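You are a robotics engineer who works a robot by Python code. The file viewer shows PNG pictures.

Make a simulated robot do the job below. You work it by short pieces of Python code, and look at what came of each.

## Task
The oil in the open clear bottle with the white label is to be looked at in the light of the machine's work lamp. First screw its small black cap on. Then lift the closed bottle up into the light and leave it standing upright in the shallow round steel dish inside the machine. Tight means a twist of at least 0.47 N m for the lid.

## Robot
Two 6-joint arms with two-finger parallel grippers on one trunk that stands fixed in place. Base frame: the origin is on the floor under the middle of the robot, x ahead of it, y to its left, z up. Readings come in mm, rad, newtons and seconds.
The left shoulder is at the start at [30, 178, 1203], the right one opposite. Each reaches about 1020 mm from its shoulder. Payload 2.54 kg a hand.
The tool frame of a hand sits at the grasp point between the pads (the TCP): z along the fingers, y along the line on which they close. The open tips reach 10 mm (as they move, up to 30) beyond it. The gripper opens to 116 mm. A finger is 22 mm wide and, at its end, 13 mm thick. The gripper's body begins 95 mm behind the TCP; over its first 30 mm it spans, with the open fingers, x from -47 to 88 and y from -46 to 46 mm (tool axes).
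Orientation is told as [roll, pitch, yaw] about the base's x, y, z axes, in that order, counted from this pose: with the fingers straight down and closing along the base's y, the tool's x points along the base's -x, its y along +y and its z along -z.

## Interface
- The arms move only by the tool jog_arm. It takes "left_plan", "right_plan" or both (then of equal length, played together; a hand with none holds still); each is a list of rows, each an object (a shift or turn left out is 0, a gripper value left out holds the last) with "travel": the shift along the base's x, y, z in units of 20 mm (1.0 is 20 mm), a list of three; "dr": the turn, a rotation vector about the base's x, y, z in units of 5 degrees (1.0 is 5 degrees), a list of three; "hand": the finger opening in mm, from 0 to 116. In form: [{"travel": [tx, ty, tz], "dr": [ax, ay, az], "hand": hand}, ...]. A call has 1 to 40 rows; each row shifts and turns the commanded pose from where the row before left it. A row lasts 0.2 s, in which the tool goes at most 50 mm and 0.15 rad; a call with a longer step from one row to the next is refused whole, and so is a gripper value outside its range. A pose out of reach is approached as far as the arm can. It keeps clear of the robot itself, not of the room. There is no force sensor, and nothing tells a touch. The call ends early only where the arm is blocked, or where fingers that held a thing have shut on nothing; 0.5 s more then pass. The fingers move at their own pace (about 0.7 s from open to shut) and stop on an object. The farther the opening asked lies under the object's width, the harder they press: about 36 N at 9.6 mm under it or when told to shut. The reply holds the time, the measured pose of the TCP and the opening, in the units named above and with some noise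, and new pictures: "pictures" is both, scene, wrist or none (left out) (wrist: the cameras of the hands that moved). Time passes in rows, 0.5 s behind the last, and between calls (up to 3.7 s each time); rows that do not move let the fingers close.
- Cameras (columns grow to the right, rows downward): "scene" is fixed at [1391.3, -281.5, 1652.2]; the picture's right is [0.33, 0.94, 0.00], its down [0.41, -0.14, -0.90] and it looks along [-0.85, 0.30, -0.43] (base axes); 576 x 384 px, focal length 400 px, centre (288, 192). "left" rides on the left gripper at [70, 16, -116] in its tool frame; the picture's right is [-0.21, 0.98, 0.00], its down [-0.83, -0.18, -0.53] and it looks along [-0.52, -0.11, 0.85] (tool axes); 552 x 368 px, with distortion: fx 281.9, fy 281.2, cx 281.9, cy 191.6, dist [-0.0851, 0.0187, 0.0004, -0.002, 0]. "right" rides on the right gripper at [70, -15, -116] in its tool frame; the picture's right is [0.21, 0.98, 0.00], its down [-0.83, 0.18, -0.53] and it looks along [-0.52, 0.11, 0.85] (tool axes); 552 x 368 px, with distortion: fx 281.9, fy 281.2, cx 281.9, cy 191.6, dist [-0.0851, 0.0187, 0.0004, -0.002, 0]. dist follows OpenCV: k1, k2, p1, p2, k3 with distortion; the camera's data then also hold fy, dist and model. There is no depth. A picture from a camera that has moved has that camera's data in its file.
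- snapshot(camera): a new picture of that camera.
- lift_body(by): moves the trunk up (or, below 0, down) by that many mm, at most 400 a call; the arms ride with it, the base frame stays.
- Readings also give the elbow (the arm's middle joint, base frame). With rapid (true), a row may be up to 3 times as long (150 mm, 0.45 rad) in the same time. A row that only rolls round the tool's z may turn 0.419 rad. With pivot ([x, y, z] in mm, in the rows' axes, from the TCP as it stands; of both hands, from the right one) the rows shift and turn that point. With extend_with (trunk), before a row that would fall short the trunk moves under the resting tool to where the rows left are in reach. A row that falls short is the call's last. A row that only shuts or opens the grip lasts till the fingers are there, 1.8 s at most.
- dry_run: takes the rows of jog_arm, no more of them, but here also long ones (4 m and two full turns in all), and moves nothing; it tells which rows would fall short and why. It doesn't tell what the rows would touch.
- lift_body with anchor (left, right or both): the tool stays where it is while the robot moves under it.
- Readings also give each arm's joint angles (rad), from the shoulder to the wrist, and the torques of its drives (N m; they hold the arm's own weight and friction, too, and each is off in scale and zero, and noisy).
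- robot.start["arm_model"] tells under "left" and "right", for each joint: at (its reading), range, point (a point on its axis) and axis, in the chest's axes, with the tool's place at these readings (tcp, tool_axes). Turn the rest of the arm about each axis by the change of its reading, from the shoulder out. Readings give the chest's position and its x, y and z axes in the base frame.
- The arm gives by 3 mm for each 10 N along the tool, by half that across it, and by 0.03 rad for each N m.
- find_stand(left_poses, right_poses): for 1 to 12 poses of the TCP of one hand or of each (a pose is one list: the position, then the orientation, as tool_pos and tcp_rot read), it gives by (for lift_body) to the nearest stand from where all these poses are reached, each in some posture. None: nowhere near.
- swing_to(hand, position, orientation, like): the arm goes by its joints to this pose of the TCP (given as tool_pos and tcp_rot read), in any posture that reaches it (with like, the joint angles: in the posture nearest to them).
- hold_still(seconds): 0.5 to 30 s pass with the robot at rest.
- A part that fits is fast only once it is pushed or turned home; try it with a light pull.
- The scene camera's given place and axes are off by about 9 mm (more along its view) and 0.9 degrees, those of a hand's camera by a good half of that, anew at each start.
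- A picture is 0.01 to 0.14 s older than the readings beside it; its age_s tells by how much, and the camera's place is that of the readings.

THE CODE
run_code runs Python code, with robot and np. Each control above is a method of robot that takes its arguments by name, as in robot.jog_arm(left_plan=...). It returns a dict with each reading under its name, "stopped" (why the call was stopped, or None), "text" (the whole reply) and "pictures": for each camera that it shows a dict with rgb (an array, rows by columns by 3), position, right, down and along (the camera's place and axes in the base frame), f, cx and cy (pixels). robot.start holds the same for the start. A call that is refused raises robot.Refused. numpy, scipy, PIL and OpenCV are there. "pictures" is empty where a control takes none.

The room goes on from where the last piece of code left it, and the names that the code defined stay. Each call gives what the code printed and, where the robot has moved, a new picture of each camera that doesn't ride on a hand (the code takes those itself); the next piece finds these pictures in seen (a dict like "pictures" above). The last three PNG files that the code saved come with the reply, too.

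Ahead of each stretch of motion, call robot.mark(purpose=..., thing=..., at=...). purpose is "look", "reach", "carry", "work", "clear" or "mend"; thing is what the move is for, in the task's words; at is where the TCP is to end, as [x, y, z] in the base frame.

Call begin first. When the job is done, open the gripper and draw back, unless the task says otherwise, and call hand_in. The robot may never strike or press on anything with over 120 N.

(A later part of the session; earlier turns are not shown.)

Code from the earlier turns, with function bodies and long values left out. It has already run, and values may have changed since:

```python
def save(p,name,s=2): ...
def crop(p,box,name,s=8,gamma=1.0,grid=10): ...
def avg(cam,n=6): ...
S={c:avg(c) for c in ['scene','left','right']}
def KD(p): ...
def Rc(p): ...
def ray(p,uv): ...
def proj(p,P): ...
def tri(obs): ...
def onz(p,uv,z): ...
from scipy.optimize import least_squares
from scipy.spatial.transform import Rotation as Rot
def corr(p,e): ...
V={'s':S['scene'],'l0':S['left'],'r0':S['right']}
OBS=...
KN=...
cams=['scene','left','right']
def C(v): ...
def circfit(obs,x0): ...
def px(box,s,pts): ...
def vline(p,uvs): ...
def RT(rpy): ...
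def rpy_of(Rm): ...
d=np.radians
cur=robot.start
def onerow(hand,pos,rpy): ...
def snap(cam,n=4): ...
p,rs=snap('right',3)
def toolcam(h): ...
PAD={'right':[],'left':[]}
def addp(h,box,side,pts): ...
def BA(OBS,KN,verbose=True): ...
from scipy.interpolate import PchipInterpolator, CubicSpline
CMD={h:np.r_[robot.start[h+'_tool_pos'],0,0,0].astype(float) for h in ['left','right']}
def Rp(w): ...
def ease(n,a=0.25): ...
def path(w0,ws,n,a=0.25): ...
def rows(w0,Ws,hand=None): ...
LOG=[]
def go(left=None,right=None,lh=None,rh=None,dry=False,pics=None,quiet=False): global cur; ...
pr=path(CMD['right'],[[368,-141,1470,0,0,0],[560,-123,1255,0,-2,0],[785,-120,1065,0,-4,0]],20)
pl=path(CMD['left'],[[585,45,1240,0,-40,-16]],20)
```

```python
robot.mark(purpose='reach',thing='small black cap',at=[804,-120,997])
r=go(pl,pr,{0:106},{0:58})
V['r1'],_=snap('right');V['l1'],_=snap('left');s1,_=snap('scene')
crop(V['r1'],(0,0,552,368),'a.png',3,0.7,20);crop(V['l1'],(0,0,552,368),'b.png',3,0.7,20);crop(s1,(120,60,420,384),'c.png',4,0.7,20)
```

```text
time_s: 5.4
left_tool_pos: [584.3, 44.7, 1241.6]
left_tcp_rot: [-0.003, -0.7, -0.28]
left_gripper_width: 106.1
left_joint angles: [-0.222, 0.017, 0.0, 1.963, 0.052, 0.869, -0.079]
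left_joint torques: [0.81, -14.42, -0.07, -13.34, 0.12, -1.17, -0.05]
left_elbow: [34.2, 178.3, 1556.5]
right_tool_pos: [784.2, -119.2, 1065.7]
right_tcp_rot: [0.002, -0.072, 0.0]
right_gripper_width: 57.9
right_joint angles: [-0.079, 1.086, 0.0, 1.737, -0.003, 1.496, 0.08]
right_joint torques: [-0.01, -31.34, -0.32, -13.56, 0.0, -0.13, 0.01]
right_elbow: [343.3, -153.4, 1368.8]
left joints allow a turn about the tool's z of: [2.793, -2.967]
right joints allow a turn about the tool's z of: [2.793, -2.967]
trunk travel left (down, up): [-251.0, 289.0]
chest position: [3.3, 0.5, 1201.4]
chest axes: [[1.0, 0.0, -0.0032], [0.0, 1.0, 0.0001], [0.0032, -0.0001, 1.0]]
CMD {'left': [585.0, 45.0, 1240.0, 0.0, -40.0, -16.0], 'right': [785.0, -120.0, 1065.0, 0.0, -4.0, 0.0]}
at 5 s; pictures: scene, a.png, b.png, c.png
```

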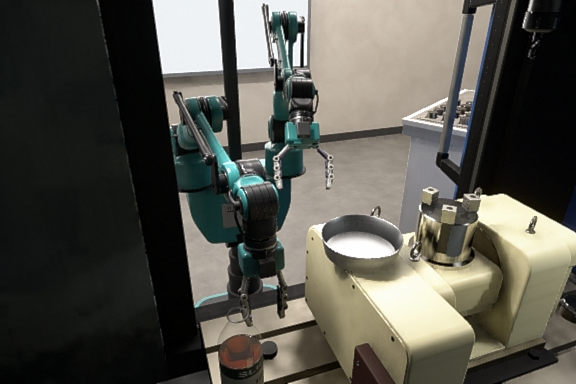

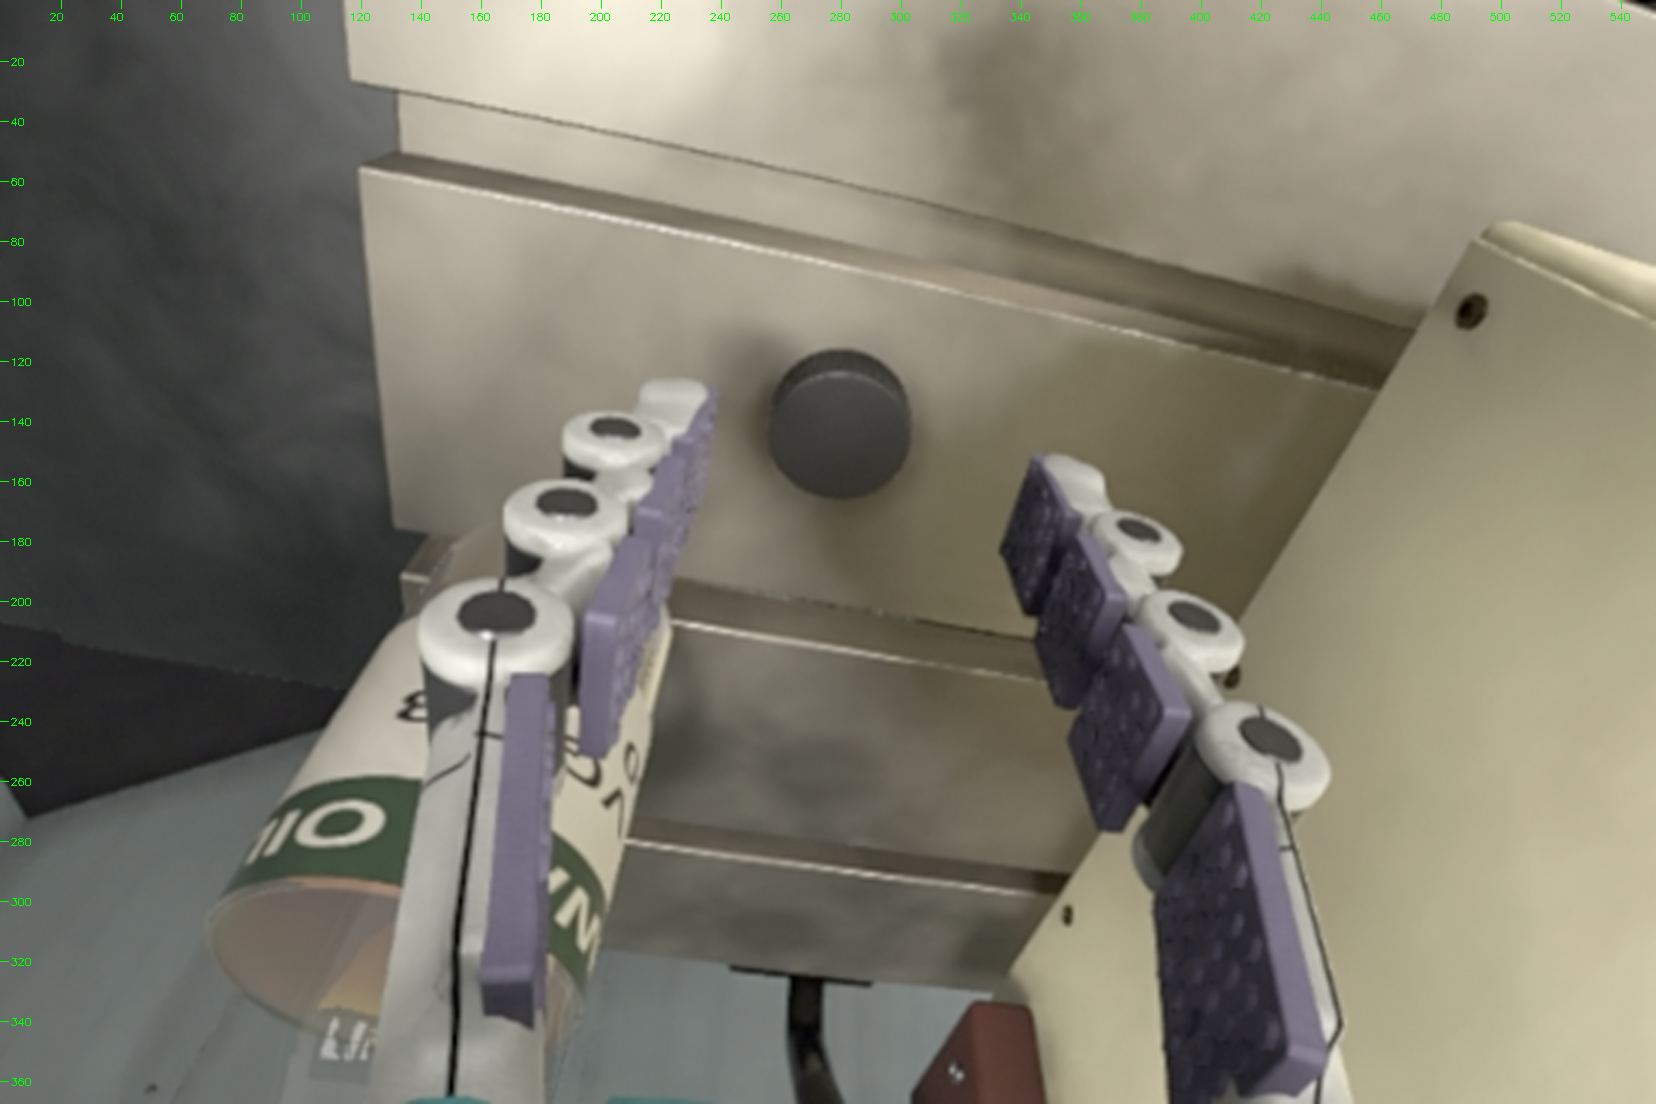

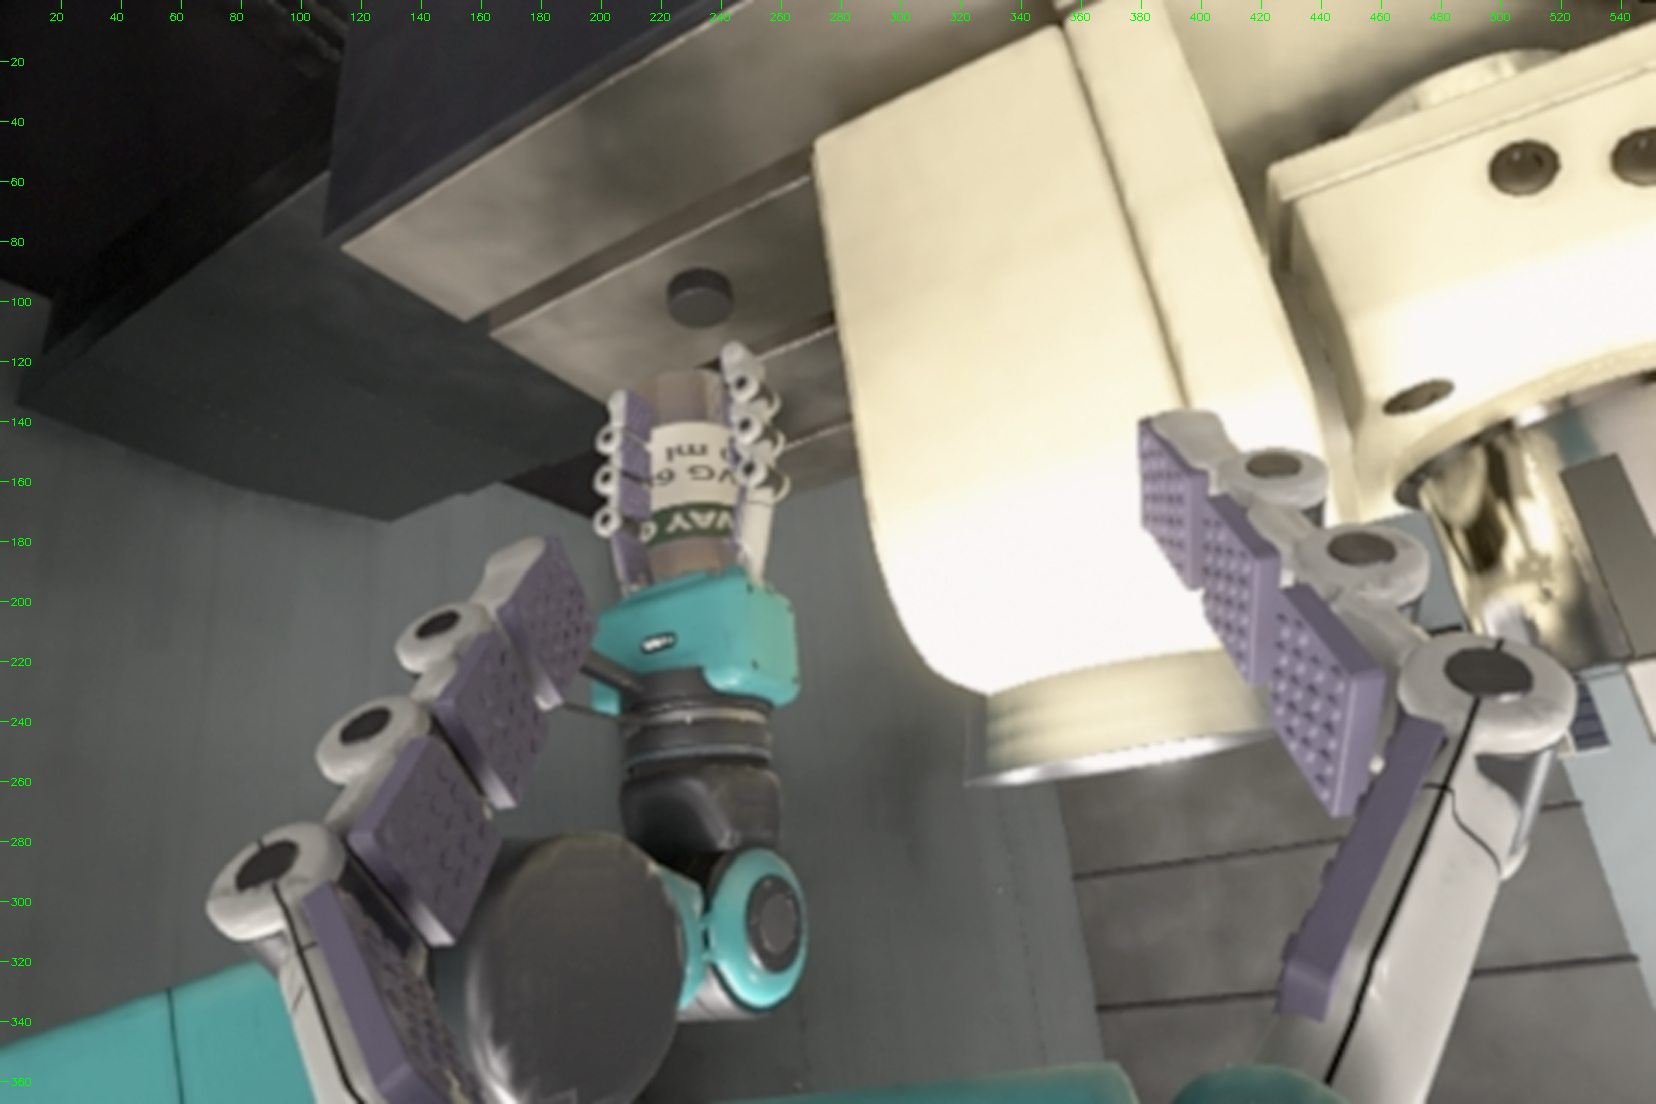

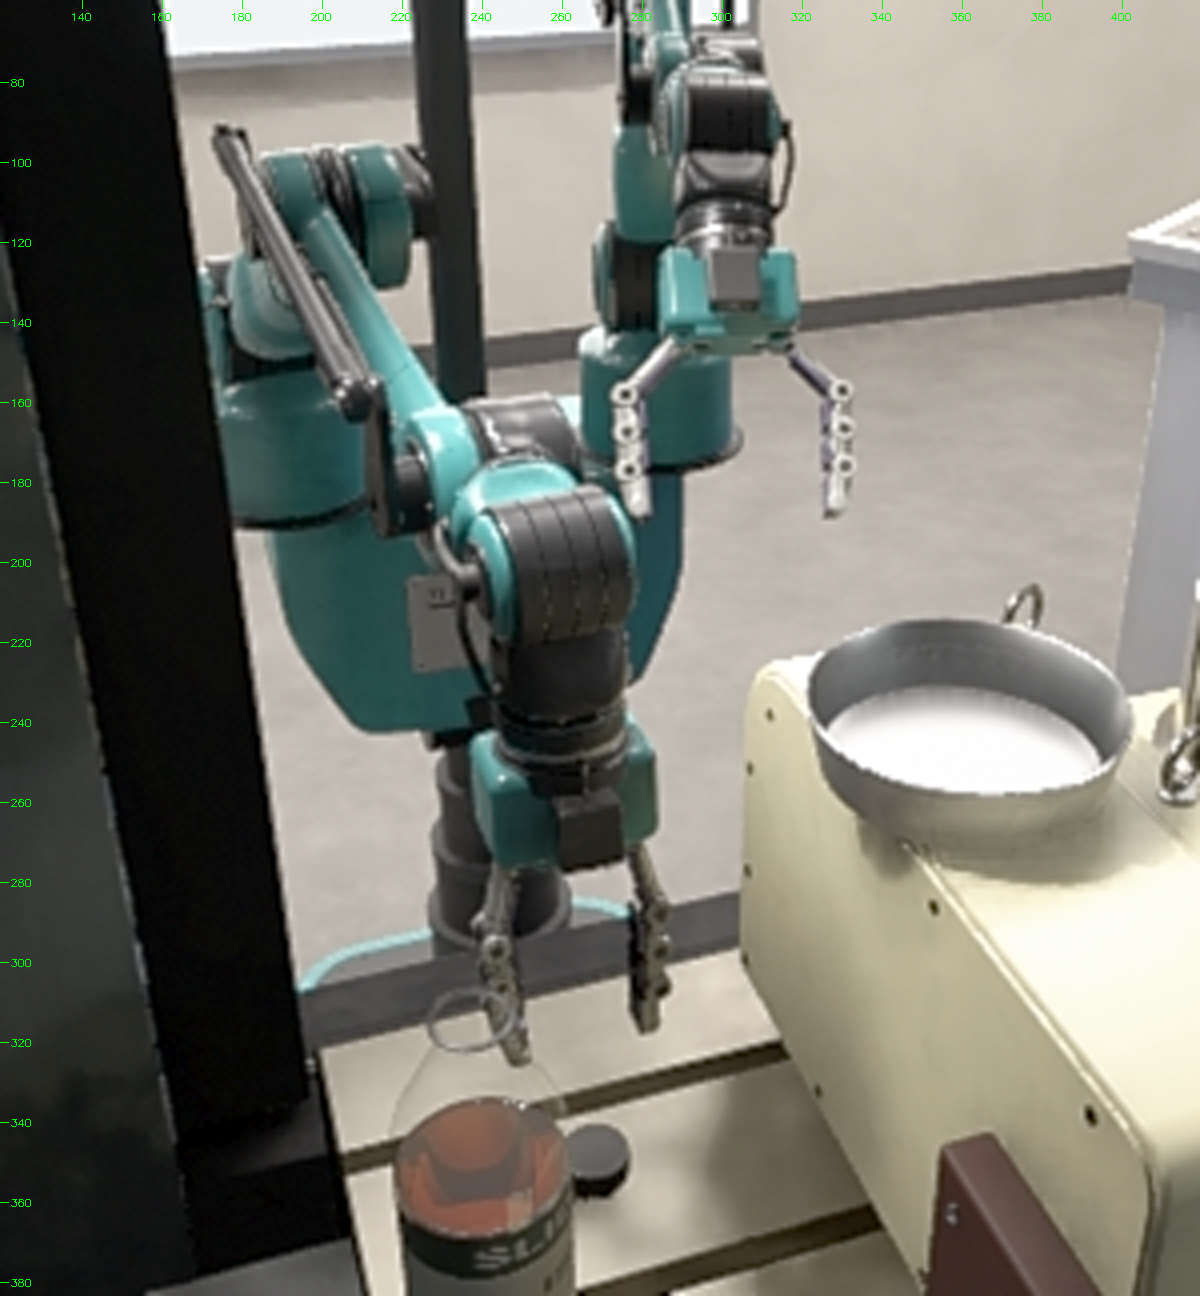

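```python
crop(V['r1'],(190,100,370,220),'a.png',8,0.6);crop(V['l1'],(100,60,280,200),'b.png',8,0.6);crop(s1,(195,280,340,384),'c.png',8,0.7)
```

```text
at 5 s; pictures: a.png, b.png, c.png
```

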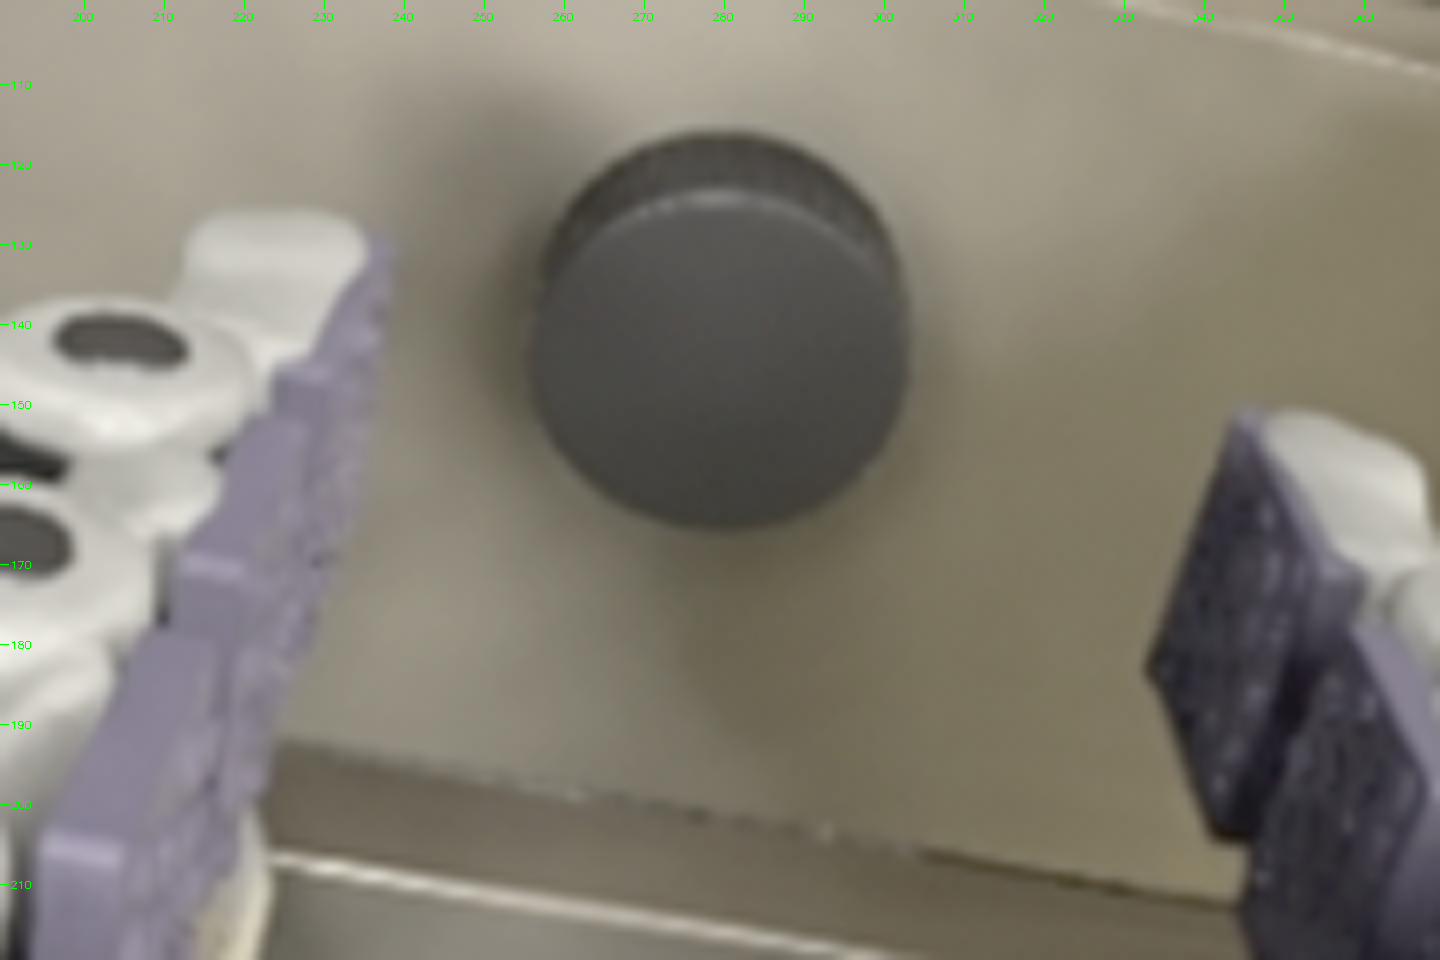

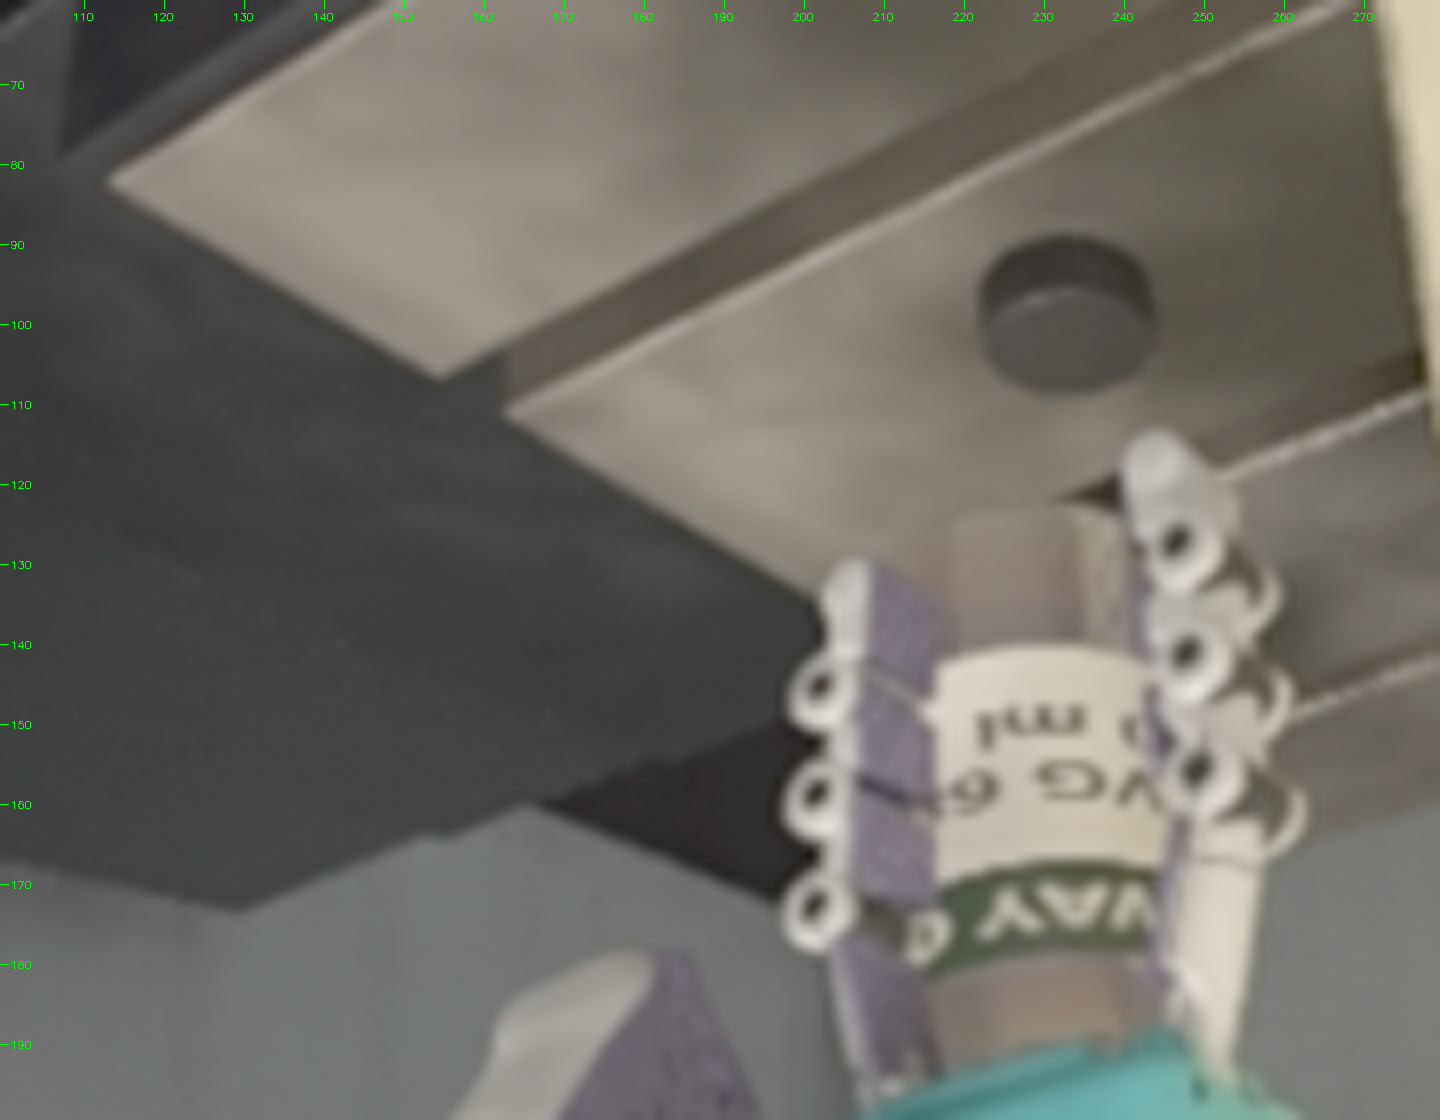

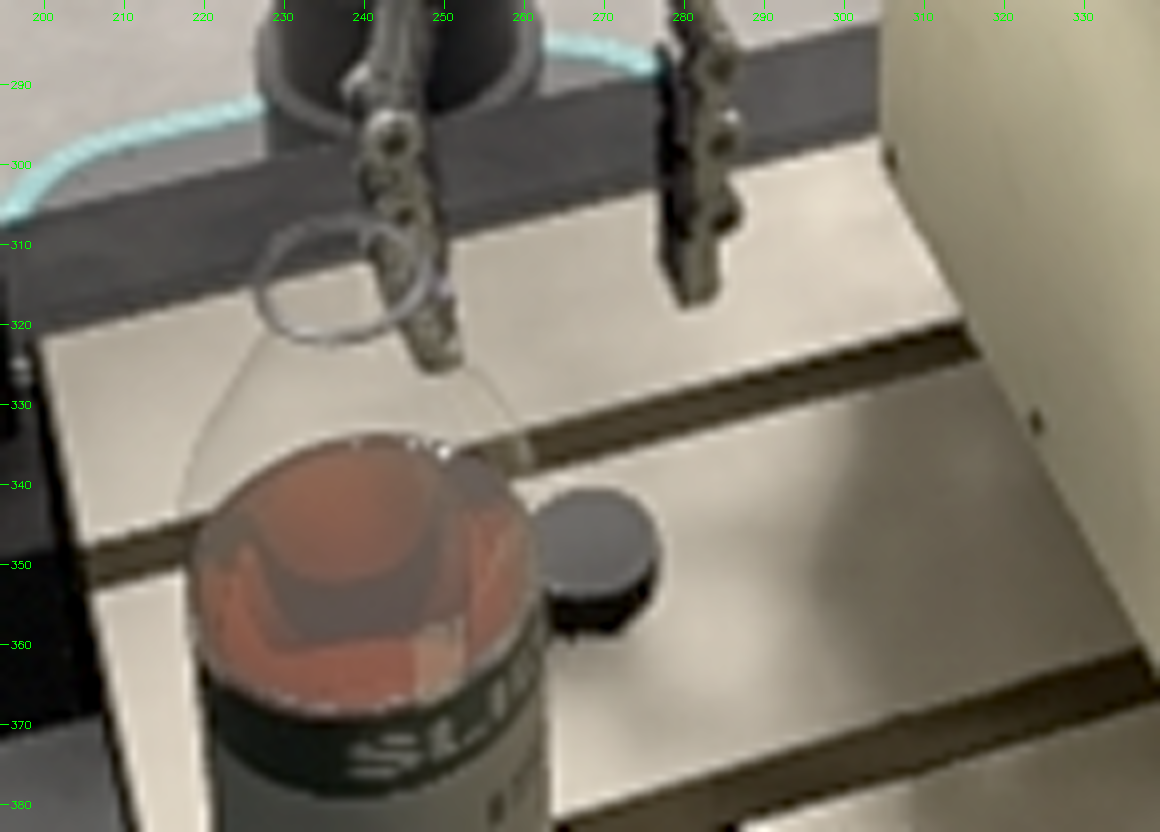

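```python
def p3(X,Y): return (X/3-.5,Y/3-.5)
def p1(box,s,X,Y): return px(box,s,[(X,Y)])[0]
OBS['cap'].update(r1=p1((190,100),8,720,360),l1=p1((100,60),8,1068,340))
OBS['tcorner'].update(l1=p1((100,60),8,104,182))
OBS['sl1']={'l1':p1((100,60),8,441,380),'r1':p3(350,81),'s':p1((195,280),8,82,548)}
OBS['sl2']={'l1':p1((100,60),8,500,412),'r1':p3(359,168),'s':p1((195,280),8,92,594)}
OBS['sc5']={'r1':p3(1471,311),'s':p1((195,280),8,890,158)}
OBS['sc6']={'r1':p3(1231,678),'s':p1((195,280),8,1036,421)}
OBS['h1']['l1']=p3(1419,396);OBS['h2']['l1']=p3(1524,168)
for i,(a,b) in enumerate(zip([(615,427),(566,502),(497,612),(1139,530),(1194,617),(1270,739)],[(820,686),(816,795),(815,907),(1177,542),(1186,655),(1197,771)])):
    OBS['hub%d'%i]={'r1':p3(*a),'l1':p1((100,60),8,*b)}
def BA(OBS,KN,verbose=True):
    names=list(OBS); vs=[v for v in V if v!='s' and any(v in o for o in OBS.values())]; n0=18+6*len(vs)
    x0=np.concatenate([np.zeros(n0)]+[tri([(V[v],uv) for v,uv in OBS[n].items()])[0] for n in names]+[[10,-12,-17,-35,-40,-58,11,58,58,58]])
    sig=np.array([5,5,9,.009,.009,.009]+[3,3,5,.005,.005,.005]*2+[.6,.6,.6,.0015,.0015,.0015]*len(vs))
    def cam(x,v):
        q=corr(V[v],x[6*cams.index(V[v]['cam']):][:6])
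        return corr(q,x[18+6*vs.index(v):][:6]) if v in vs else q
    by={v:[(i,OBS[n][v]) for i,n in enumerate(names) if v in OBS[n]] for v in ['s']+vs}
    def f(x):
        r=[x[:n0]/sig]; X=x[n0:-10].reshape(-1,3)
        for v,l in by.items():
            r.append(((proj(cam(x,v),X[[a[0] for a in l]])-np.array([a[1] for a in l]))/0.5).ravel())
        for v,uv,P,s in KN:
            o,d=ray(cam(x,v),uv); r.append(np.cross(np.array(P)-o,d)/s)
        g=x[-10:]; r.append([(g[0]-10)/1,(g[6]-11)/.5,(g[7]-58)/.4,(g[8]-58)/1,(g[9]-58)/1])
        for h in PAD:
            q=corr(toolcam(h),x[6*cams.index(h):][:6])
            Q=np.array([[xs*g[6],side*g[7+zi//2],g[zi]] for side,xs,zi,uv in PAD[h]])
            r.append(((proj(q,Q)-np.array([a[3] for a in PAD[h]]))/1.0).ravel())
        return np.concatenate(r)
    s=least_squares(f,x0,loss='soft_l1',x_scale=np.concatenate([sig,np.ones(len(x0)-n0)*3]))
    E={c:s.x[6*i:6*i+6] for i,c in enumerate(cams)}
    P={n:s.x[n0+3*i:n0+3+3*i] for i,n in enumerate(names)}
    W={v:cam(s.x,v) for v in by}
    cov=np.linalg.pinv(s.jac.T@s.jac); sd=np.sqrt(np.diag(cov))
    if verbose:
        print('pads',s.x[-10:].round(1),'rms',np.sqrt((s.fun[-94:]**2).mean()).round(2))
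        for c in E: print(c,E[c][:3].round(1),np.degrees(E[c][3:]).round(2))
        for i,n in enumerate(names):
            print(n,P[n].round(1),sd[n0+3*i:n0+3+3*i].round(1),max(np.abs(proj(W[v],P[n])[0]-uv).max() for v,uv in OBS[n].items()).round(1))
    return E,P,W
E,P,W=BA(OBS,KN)
def C(v):
    if isinstance(v,str) and v in W: return W[v]
    p=V[v] if isinstance(v,str) else v
    return corr(p,E[p['cam']])
Rt=RT(cur['right_tcp_rot']);T=np.array(cur['right_tool_pos'])
for i in range(6): print((Rt.T@(P['hub%d'%i]-T)).round(1))
tc=corr(toolcam('right'),E['right'])
for side,q in [(1,(1237,410)),(1,(1143,668)),(-1,(394,236))]:
    o,dd=ray(tc,p1((190,100),8,*q)); print((o+dd*(29*side-o[1])/dd[1]).round(1),[(o+dd*(x-o[0])/dd[0]).round(1) for x in (10.5,-10.5)])
top=circfit([(C('r1'),px((190,100),8,[(528,360),(560,462),(640,517),(720,531),(800,515),(880,450),(911,350),(720,188),(620,215),(830,220)])),(C('l1'),px((100,60),8,[(980,340),(1010,382),(1068,396),(1130,376),(1157,330),(1068,283)])),(C('s'),px((195,280),8,[(596,487),(659,540),(590,597),(540,510)]))],[806,-120,979,18]);print(top)
for z in [963,965,967,969]:
    print(z,[np.linalg.norm(onz(C('r1'),q,z)[:2]-top[0][:2]).round(1) for q in px((190,100),8,[(722,130),(620,160),(830,163)])],np.linalg.norm(onz(C('l1'),p1((100,60),8,1065,233),z)[:2]-top[0][:2]).round(1),np.linalg.norm(onz(C('s'),p1((195,280),8,590,635),z)[:2]-top[0][:2]).round(1))
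```

```text
pads [  9.3 -14.2 -20.2 -37.5 -43.9 -61.3  10.5  58.1  58.8  59.3] rms 0.6
scene [  3.    6.4 -15.9] [-0.83  0.09 -0.04]
left [-0.1 -0.8 -5.6] [-0.08 -0.21  0.13]
right [-4.1  2.1  2.5] [-0.4   0.22  0.32]
cap [ 811.8 -120.5  976.2] [1.1 0.8 1.6] 0.4
mouth [ 902.1 -196.8 1173.5] [1.7 1.1 1.8] 0.1
liq [ 901.4 -196.8 1086.9] [1.7 1.1 1.9] 0.2
jaw1 [ 807.5  235.1 1294.4] [1.6 1.1 1.6] 0.2
jaw2 [ 885.8  218.6 1294.1] [1.8 1.1 1.7] 0.1
jaw3 [ 861.2  294.7 1294.3] [1.7 1.3 1.7] 0.1
h1 [ 776.7  185.  1166.3] [2.3 1.1 1.6] 0.3
h2 [ 751.5  233.4 1109. ] [2.5 1.4 2.1] 0.0
h3 [ 752.4  265.5 1118.9] [3.5 2.2 4.5] 0.1
sc1 [ 761.8   -5.4 1197.8] [1.6 1.1 1.7] 0.1
sc2 [ 736.5   -5.3 1147.1] [1.6 1.2 1.8] 0.1
sc3 [ 736.3   -5.5 1077.6] [1.7 1.3 1.9] 0.1
sc4 [1062.6   -5.4 1212.9] [2.1 1.5 2.2] 0.2
tcorner [ 673.5 -247.5  961.8] [1.2 1.2 1.7] 0.7
eye1 [ 781.8  127.6 1244.5] [1.6 1.  1.7] 0.7
eye2 [ 922.2  127.6 1244. ] [1.9 1.2 1.8] 0.2
label [666.9 264.1 804.5] [3.5 2.8 8. ] 0.0
sl1 [ 753.9 -247.5  961.2] [1.  1.1 1.9] 0.6
sl2 [ 772.7 -247.1  961.5] [1.1 1.2 1.8] 0.7
sc5 [ 736.9   -5.7 1013.1] [0.9 1.3 1.8] 0.1
sc6 [ 842.2   -5.4 1011.3] [1.2 1.1 1.6] 0.0
hub0 [ 774.2 -161.6 1062.2] [1.2 0.7 1.9] 0.0
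hub1 [ 772.4 -162.2 1086.6] [1.3 0.8 1.8] 0.0
hub2 [ 770.8 -162.7 1110.3] [1.6 0.9 1.9] 0.1
hub3 [ 774.3  -78.1 1062.6] [0.9 0.7 1.4] 0.1
hub4 [ 772.3  -77.8 1086.9] [0.9 0.7 1.3] 0.0
hub5 [ 770.6  -77.3 1110.8] [0.9 0.7 1.2] 0.0
[ 10.2 -42.4   2.7]
[ 10.3 -43.  -21.7]
[ 10.2 -43.5 -45.5]
[10.1 41.1  2.5]
[ 10.3  41.4 -21.9]
[ 10.3  42.  -45.8]
[10.6 29.  26.5] [array([10.5, 29.1, 26.7]), array([-10.5,  47.3,  80.6])]
[-10.7  29.   26.7] [array([ 10.5,  15.7, -12.7]), array([-10.5,  28.9,  26.3])]
[ 11.7 -29.   24.1] [array([ 10.5, -29.2,  27.2]), array([-10.5, -33.2,  81.3])]
(array([ 812.5, -120.6,  976.7,   18.8]), np.float64(0.7))
963 [np.float64(19.1), np.float64(18.7), np.float64(19.1)] 19.7 17.7
965 [np.float64(19.9), np.float64(19.4), np.float64(19.7)] 22.2 19.5
967 [np.float64(20.6), np.float64(20.0), np.float64(20.4)] 24.6 21.2
969 [np.float64(21.4), np.float64(20.7), np.float64(21.1)] 27.1 22.9
at 5 s; pictures: none, as the robot has not moved
```

```python
def tcp_from_cam(p):
    t=toolcam(p['cam']); Rt=Rc(p)@Rc(t).T
    return np.r_[p['position']-Rt@t['position'],np.degrees(rpy_of(Rt))].round(2)
for v in ['r0','r1','l0','l1']: print(v,tcp_from_cam(V[v]))
pr=path(CMD['right'],[[804,-120.5,1025,0,-4,0],[810.3,-120.6,995,0,-4,0]],7,0.35)
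go(None,pr,dry=True)
r=go(None,pr)
V['r2'],_=snap('right');V['l2'],_=snap('left');s2,_=snap('scene')
print(tcp_from_cam(V['r2']))
crop(V['r2'],(190,100,390,250),'a.png',6,0.6);crop(V['l2'],(180,60,290,150),'b.png',10,0.6);crop(s2,(215,290,330,384),'c.png',9,0.7)
```

```text
r0 [ 3.27110e+02 -1.62300e+02  1.57323e+03 -5.00000e-02  4.00000e-02
  1.00000e-02]
r1 [ 7.85370e+02 -1.19950e+02  1.06532e+03  1.50000e-01 -4.18000e+00
 -4.00000e-02]
l0 [4.82690e+02 1.12620e+02 1.48173e+03 1.00000e-02 6.00000e-02 0.00000e+00]
l1 [ 5.83920e+02  4.48200e+01  1.24032e+03 -1.70000e-01 -4.01400e+01
 -1.59000e+01]
right_plan 7 max mm 14.3 max rad 0.0
every row is in reach
time_s: 7.3
left_tool_pos: [583.3, 45.5, 1241.6]
left_tcp_rot: [-0.003, -0.7, -0.278]
left_gripper_width: 106.1
left_joint angles: [-0.22, 0.017, 0.0, 1.963, 0.054, 0.869, -0.08]
left_joint torques: [0.31, -13.83, -0.17, -13.21, 0.04, -1.16, -0.02]
left_elbow: [34.2, 178.3, 1556.5]
right_tool_pos: [808.9, -119.9, 996.7]
right_tcp_rot: [0.002, -0.072, 0.0]
right_gripper_width: 57.9
right_joint angles: [-0.075, 1.285, 0.0, 1.752, -0.003, 1.496, 0.075]
right_joint torques: [-0.55, -32.98, -0.23, -13.74, -0.02, -0.11, 0.05]
right_elbow: [369.4, -156.0, 1303.6]
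right joints allow a turn about the tool's z of: [2.793, -2.967]
trunk travel left (down, up): [-251.0, 289.0]
chest position: [3.6, 0.5, 1201.4]
chest axes: [[1.0, 0.0, -0.0034], [0.0, 1.0, 0.0001], [0.0034, -0.0001, 1.0]]
CMD {'left': [585.0, 45.0, 1240.0, 0.0, -40.0, -16.0], 'right': [810.3, -120.6, 995.0, 0.0, -4.0, 0.0]}
[ 8.1007e+02 -1.2036e+02  9.9377e+02  2.0000e-01 -4.1300e+00  3.0000e-02]
at 7 s; pictures: scene, a.png, b.png, c.png
```

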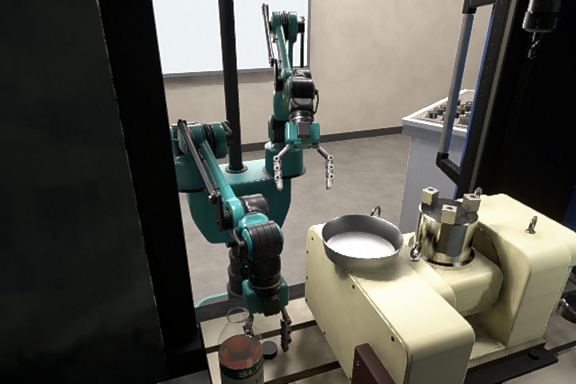

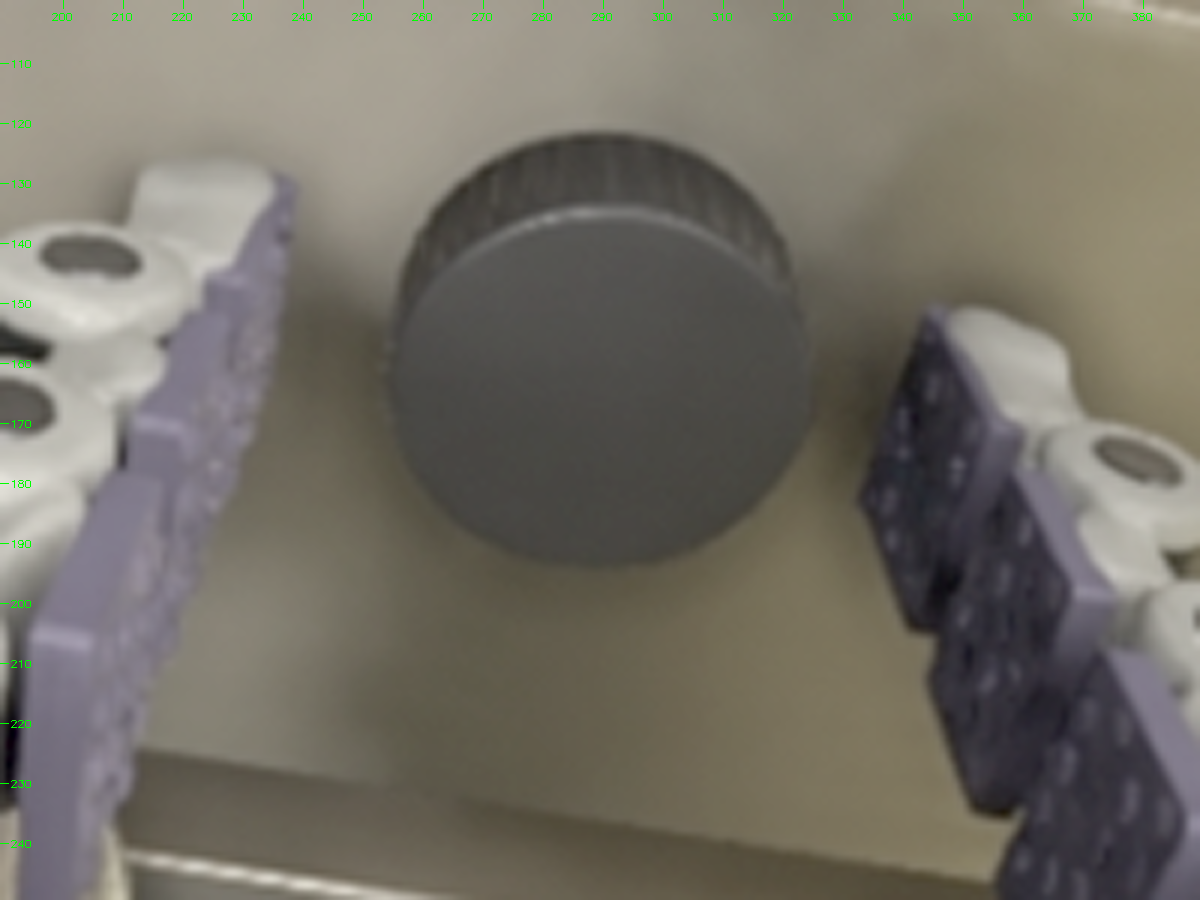

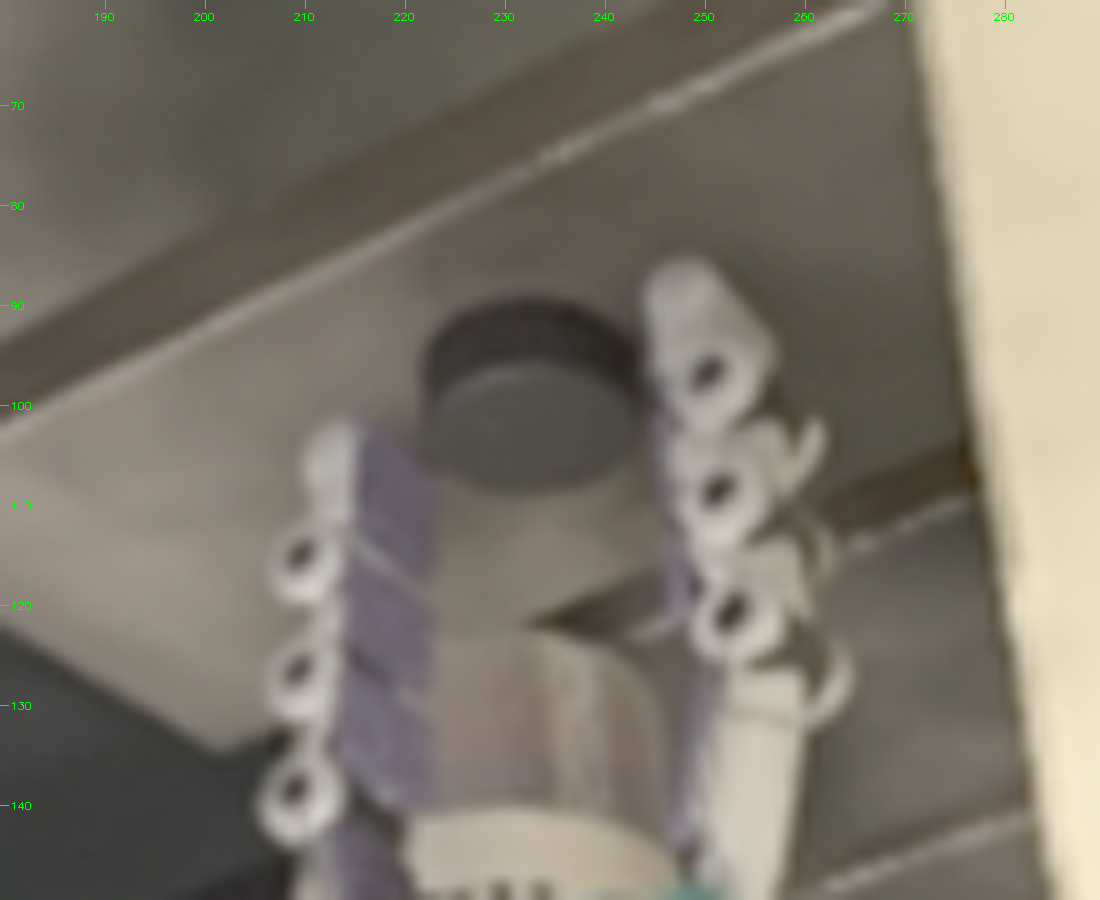

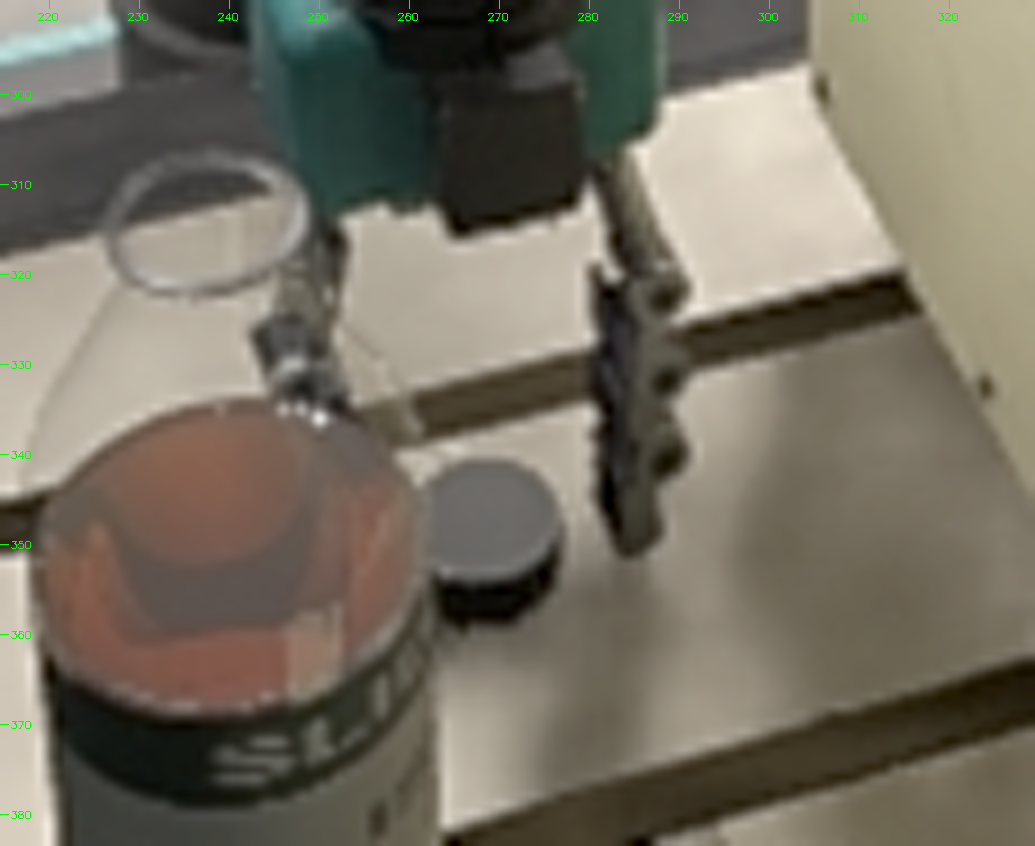

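```python
OBS['cap'].update(r2=p1((190,100),6,600,386),l2=p1((180,60),10,534,426))
for i,(a,b) in enumerate(zip([(615,427),(566,502),(497,612),(1139,530),(1194,617),(1270,739)],[(302,555),(298,672),(296,791),(709,371),(720,490),(732,610)])):
    OBS['hubb%d'%i]={'r2':p3(*a),'l2':p1((180,60),10,*b)}
OBS['tcorner']['l2']=OBS['tcorner']['l1'];OBS['h2']['l2']=OBS['h2']['l1'];OBS['h1']['l2']=OBS['h1']['l1']
E,P,W=BA(OBS,KN,False);print(P['cap'],P['mouth'],P['sl1'],E)
tc=corr(toolcam('right'),E['right'])
pts=px((190,100),6,[(388,375),(420,475),(500,545),(600,567),(700,545),(780,480),(813,375),(600,204),(480,240),(720,238)])
print(circfit([(C('r2'),pts),(C('r1'),px((190,100),8,[(528,360),(560,462),(640,517),(720,531),(800,515),(880,450),(911,350),(720,188),(620,215),(830,220)])),(C('l1'),px((100,60),8,[(980,340),(1010,382),(1068,396),(1130,376),(1157,330),(1068,283)])),(C('s'),px((195,280),8,[(596,487),(659,540),(590,597),(540,510)]))],[806,-120,979,18]))
q=C('r2'); Rt=Rc(q)@Rc(tc).T; T=q['position']-Rt@tc['position']; print(T,Rt.T@(P['cap']-T))
```

```text
[ 811.27383287 -120.28382888  975.83554552] [ 901.88306326 -196.68621827 1173.15380952] [ 753.50523064 -247.35866517  960.92340774] {'scene': array([ 2.89593477e+00,  7.09553145e+00, -1.55080421e+01, -1.39320712e-02,
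        1.71542205e-03, -9.24687776e-04]), 'left': array([-8.49343672e-02, -7.68318540e-01, -5.53830917e+00, -1.26234514e-03,
       -3.49620666e-03,  2.23002425e-03]), 'right': array([-4.18290458e+00,  2.11953798e+00,  2.57663055e+00, -6.42772497e-03,
        4.10331322e-03,  5.62335914e-03])}
(array([ 812.1, -120.1,  976.5,   18.6]), np.float64(1.04))
[ 810.37178705 -120.55265501  993.86064325] [ 0.40460389  0.2089928  18.04391088]
at 7 s; pictures: none, as the robot has not moved
```

```python
r=go(None,[CMD['right']],None,{0:20})
def hold(w,n): return np.tile(np.array(w,float),(n,1))
N=27
pr=np.r_[path(CMD['right'],[[800,-120,1050,0,-4,0],[735,-112,1190,0,-4,0],[704,-105,1252,0,-4,0]],13),hold([704,-105,1252,0,-4,0],N-13)]
pr[3:,5]=165*ease(N-3,0.15)
LW=[0,-72,-22]; u=RT(d(LW))[:,2]; G=np.array([901.5,-196.7,1055]); TG=G-10*u
pl=np.r_[hold(CMD['left'],7),path(CMD['left'],[[635,-65,1160,0,-63,-21],np.r_[TG-180*u,LW],np.r_[TG-70*u,LW]],N-7)]
print(np.c_[pr[:,[0,1,2,5]],pl[:,[0,1,2,4]]].round(0))
go(pl,pr,dry=True)
V['r3'],_=snap('right');l3,_=snap('left')
crop(V['r3'],(190,100,390,250),'a.png',6,0.6);crop(l3,(180,60,290,150),'b.png',10,0.6)
```

```text
time_s: 8.1
left_tool_pos: [583.4, 45.5, 1241.5]
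left_tcp_rot: [-0.003, -0.7, -0.278]
left_gripper_width: 106.1
left_joint angles: [-0.22, 0.017, 0.0, 1.963, 0.054, 0.869, -0.08]
left_joint torques: [0.24, -13.86, -0.09, -13.28, 0.06, -1.14, -0.02]
left_elbow: [34.2, 178.3, 1556.5]
right_tool_pos: [809.3, -119.5, 997.0]
right_tcp_rot: [0.002, -0.07, 0.0]
right_gripper_width: 37.2
right_joint angles: [-0.077, 1.29, 0.0, 1.747, -0.003, 1.497, 0.077]
right_joint torques: [-0.31, -33.16, -0.32, -13.47, 0.1, -0.16, -0.01]
right_elbow: [370.6, -153.9, 1301.2]
right joints allow a turn about the tool's z of: [2.793, -2.967]
trunk travel left (down, up): [-251.0, 289.0]
chest position: [3.6, 0.5, 1201.4]
chest axes: [[1.0, 0.0, -0.0034], [0.0, 1.0, 0.0001], [0.0034, -0.0001, 1.0]]
CMD {'left': [585.0, 45.0, 1240.0, 0.0, -40.0, -16.0], 'right': [810.3, -120.6, 995.0, 0.0, -4.0, 0.0]}
[[ 8.090e+02 -1.210e+02  1.001e+03  0.000e+00  5.850e+02  4.500e+01
   1.240e+03 -4.000e+01]
 [ 8.070e+02 -1.200e+02  1.019e+03  0.000e+00  5.850e+02  4.500e+01
   1.240e+03 -4.000e+01]
 [ 8.020e+02 -1.200e+02  1.042e+03  0.000e+00  5.850e+02  4.500e+01
   1.240e+03 -4.000e+01]
 [ 7.950e+02 -1.200e+02  1.067e+03  2.000e+00  5.850e+02  4.500e+01
   1.240e+03 -4.000e+01]
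 [ 7.850e+02 -1.190e+02  1.092e+03  6.000e+00  5.850e+02  4.500e+01
   1.240e+03 -4.000e+01]
 [ 7.740e+02 -1.170e+02  1.115e+03  1.300e+01  5.850e+02  4.500e+01
   1.240e+03 -4.000e+01]
 [ 7.620e+02 -1.160e+02  1.139e+03  2.100e+01  5.850e+02  4.500e+01
   1.240e+03 -4.000e+01]
 [ 7.490e+02 -1.140e+02  1.162e+03  2.900e+01  5.850e+02  4.200e+01
   1.238e+03 -4.100e+01]
 [ 7.370e+02 -1.120e+02  1.186e+03  3.600e+01  5.870e+02  3.200e+01
   1.231e+03 -4.300e+01]
 [ 7.250e+02 -1.100e+02  1.210e+03  4.400e+01  5.900e+02  1.800e+01
   1.221e+03 -4.600e+01]
 [ 7.150e+02 -1.080e+02  1.231e+03  5.200e+01  5.960e+02  1.000e+00
   1.208e+03 -5.000e+01]
 [ 7.070e+02 -1.060e+02  1.247e+03  5.900e+01  6.040e+02 -1.700e+01
   1.195e+03 -5.400e+01]
 [ 7.040e+02 -1.050e+02  1.252e+03  6.700e+01  6.130e+02 -3.400e+01
   1.183e+03 -5.700e+01]
 [ 7.040e+02 -1.050e+02  1.252e+03  7.500e+01  6.240e+02 -5.000e+01
   1.171e+03 -6.000e+01]
 [ 7.040e+02 -1.050e+02  1.252e+03  8.300e+01  6.350e+02 -6.500e+01
   1.160e+03 -6.300e+01]
 [ 7.040e+02 -1.050e+02  1.252e+03  9.000e+01  6.480e+02 -7.800e+01
   1.151e+03 -6.500e+01]
 [ 7.040e+02 -1.050e+02  1.252e+03  9.800e+01  6.650e+02 -9.100e+01
   1.142e+03 -6.800e+01]
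 [ 7.040e+02 -1.050e+02  1.252e+03  1.060e+02  6.840e+02 -1.030e+02
   1.133e+03 -7.000e+01]
 [ 7.040e+02 -1.050e+02  1.252e+03  1.130e+02  7.040e+02 -1.140e+02
   1.125e+03 -7.100e+01]
 [ 7.040e+02 -1.050e+02  1.252e+03  1.210e+02  7.250e+02 -1.240e+02
   1.117e+03 -7.200e+01]
 [ 7.040e+02 -1.050e+02  1.252e+03  1.290e+02  7.440e+02 -1.340e+02
   1.110e+03 -7.200e+01]
 [ 7.040e+02 -1.050e+02  1.252e+03  1.370e+02  7.640e+02 -1.430e+02
   1.102e+03 -7.200e+01]
 [ 7.040e+02 -1.050e+02  1.252e+03  1.440e+02  7.840e+02 -1.520e+02
   1.095e+03 -7.200e+01]
 [ 7.040e+02 -1.050e+02  1.252e+03  1.520e+02  8.030e+02 -1.590e+02
   1.089e+03 -7.200e+01]
 [ 7.040e+02 -1.050e+02  1.252e+03  1.590e+02  8.180e+02 -1.640e+02
   1.084e+03 -7.200e+01]
 [ 7.040e+02 -1.050e+02  1.252e+03  1.630e+02  8.280e+02 -1.670e+02
   1.081e+03 -7.200e+01]
 [ 7.040e+02 -1.050e+02  1.252e+03  1.650e+02  8.310e+02 -1.680e+02
   1.080e+03 -7.200e+01]]
left_plan 27 max mm 24.6 max rad 0.069
right_plan 27 max mm 26.7 max rad 0.135
every row is in reach
at 8 s; pictures: scene, a.png, b.png
```

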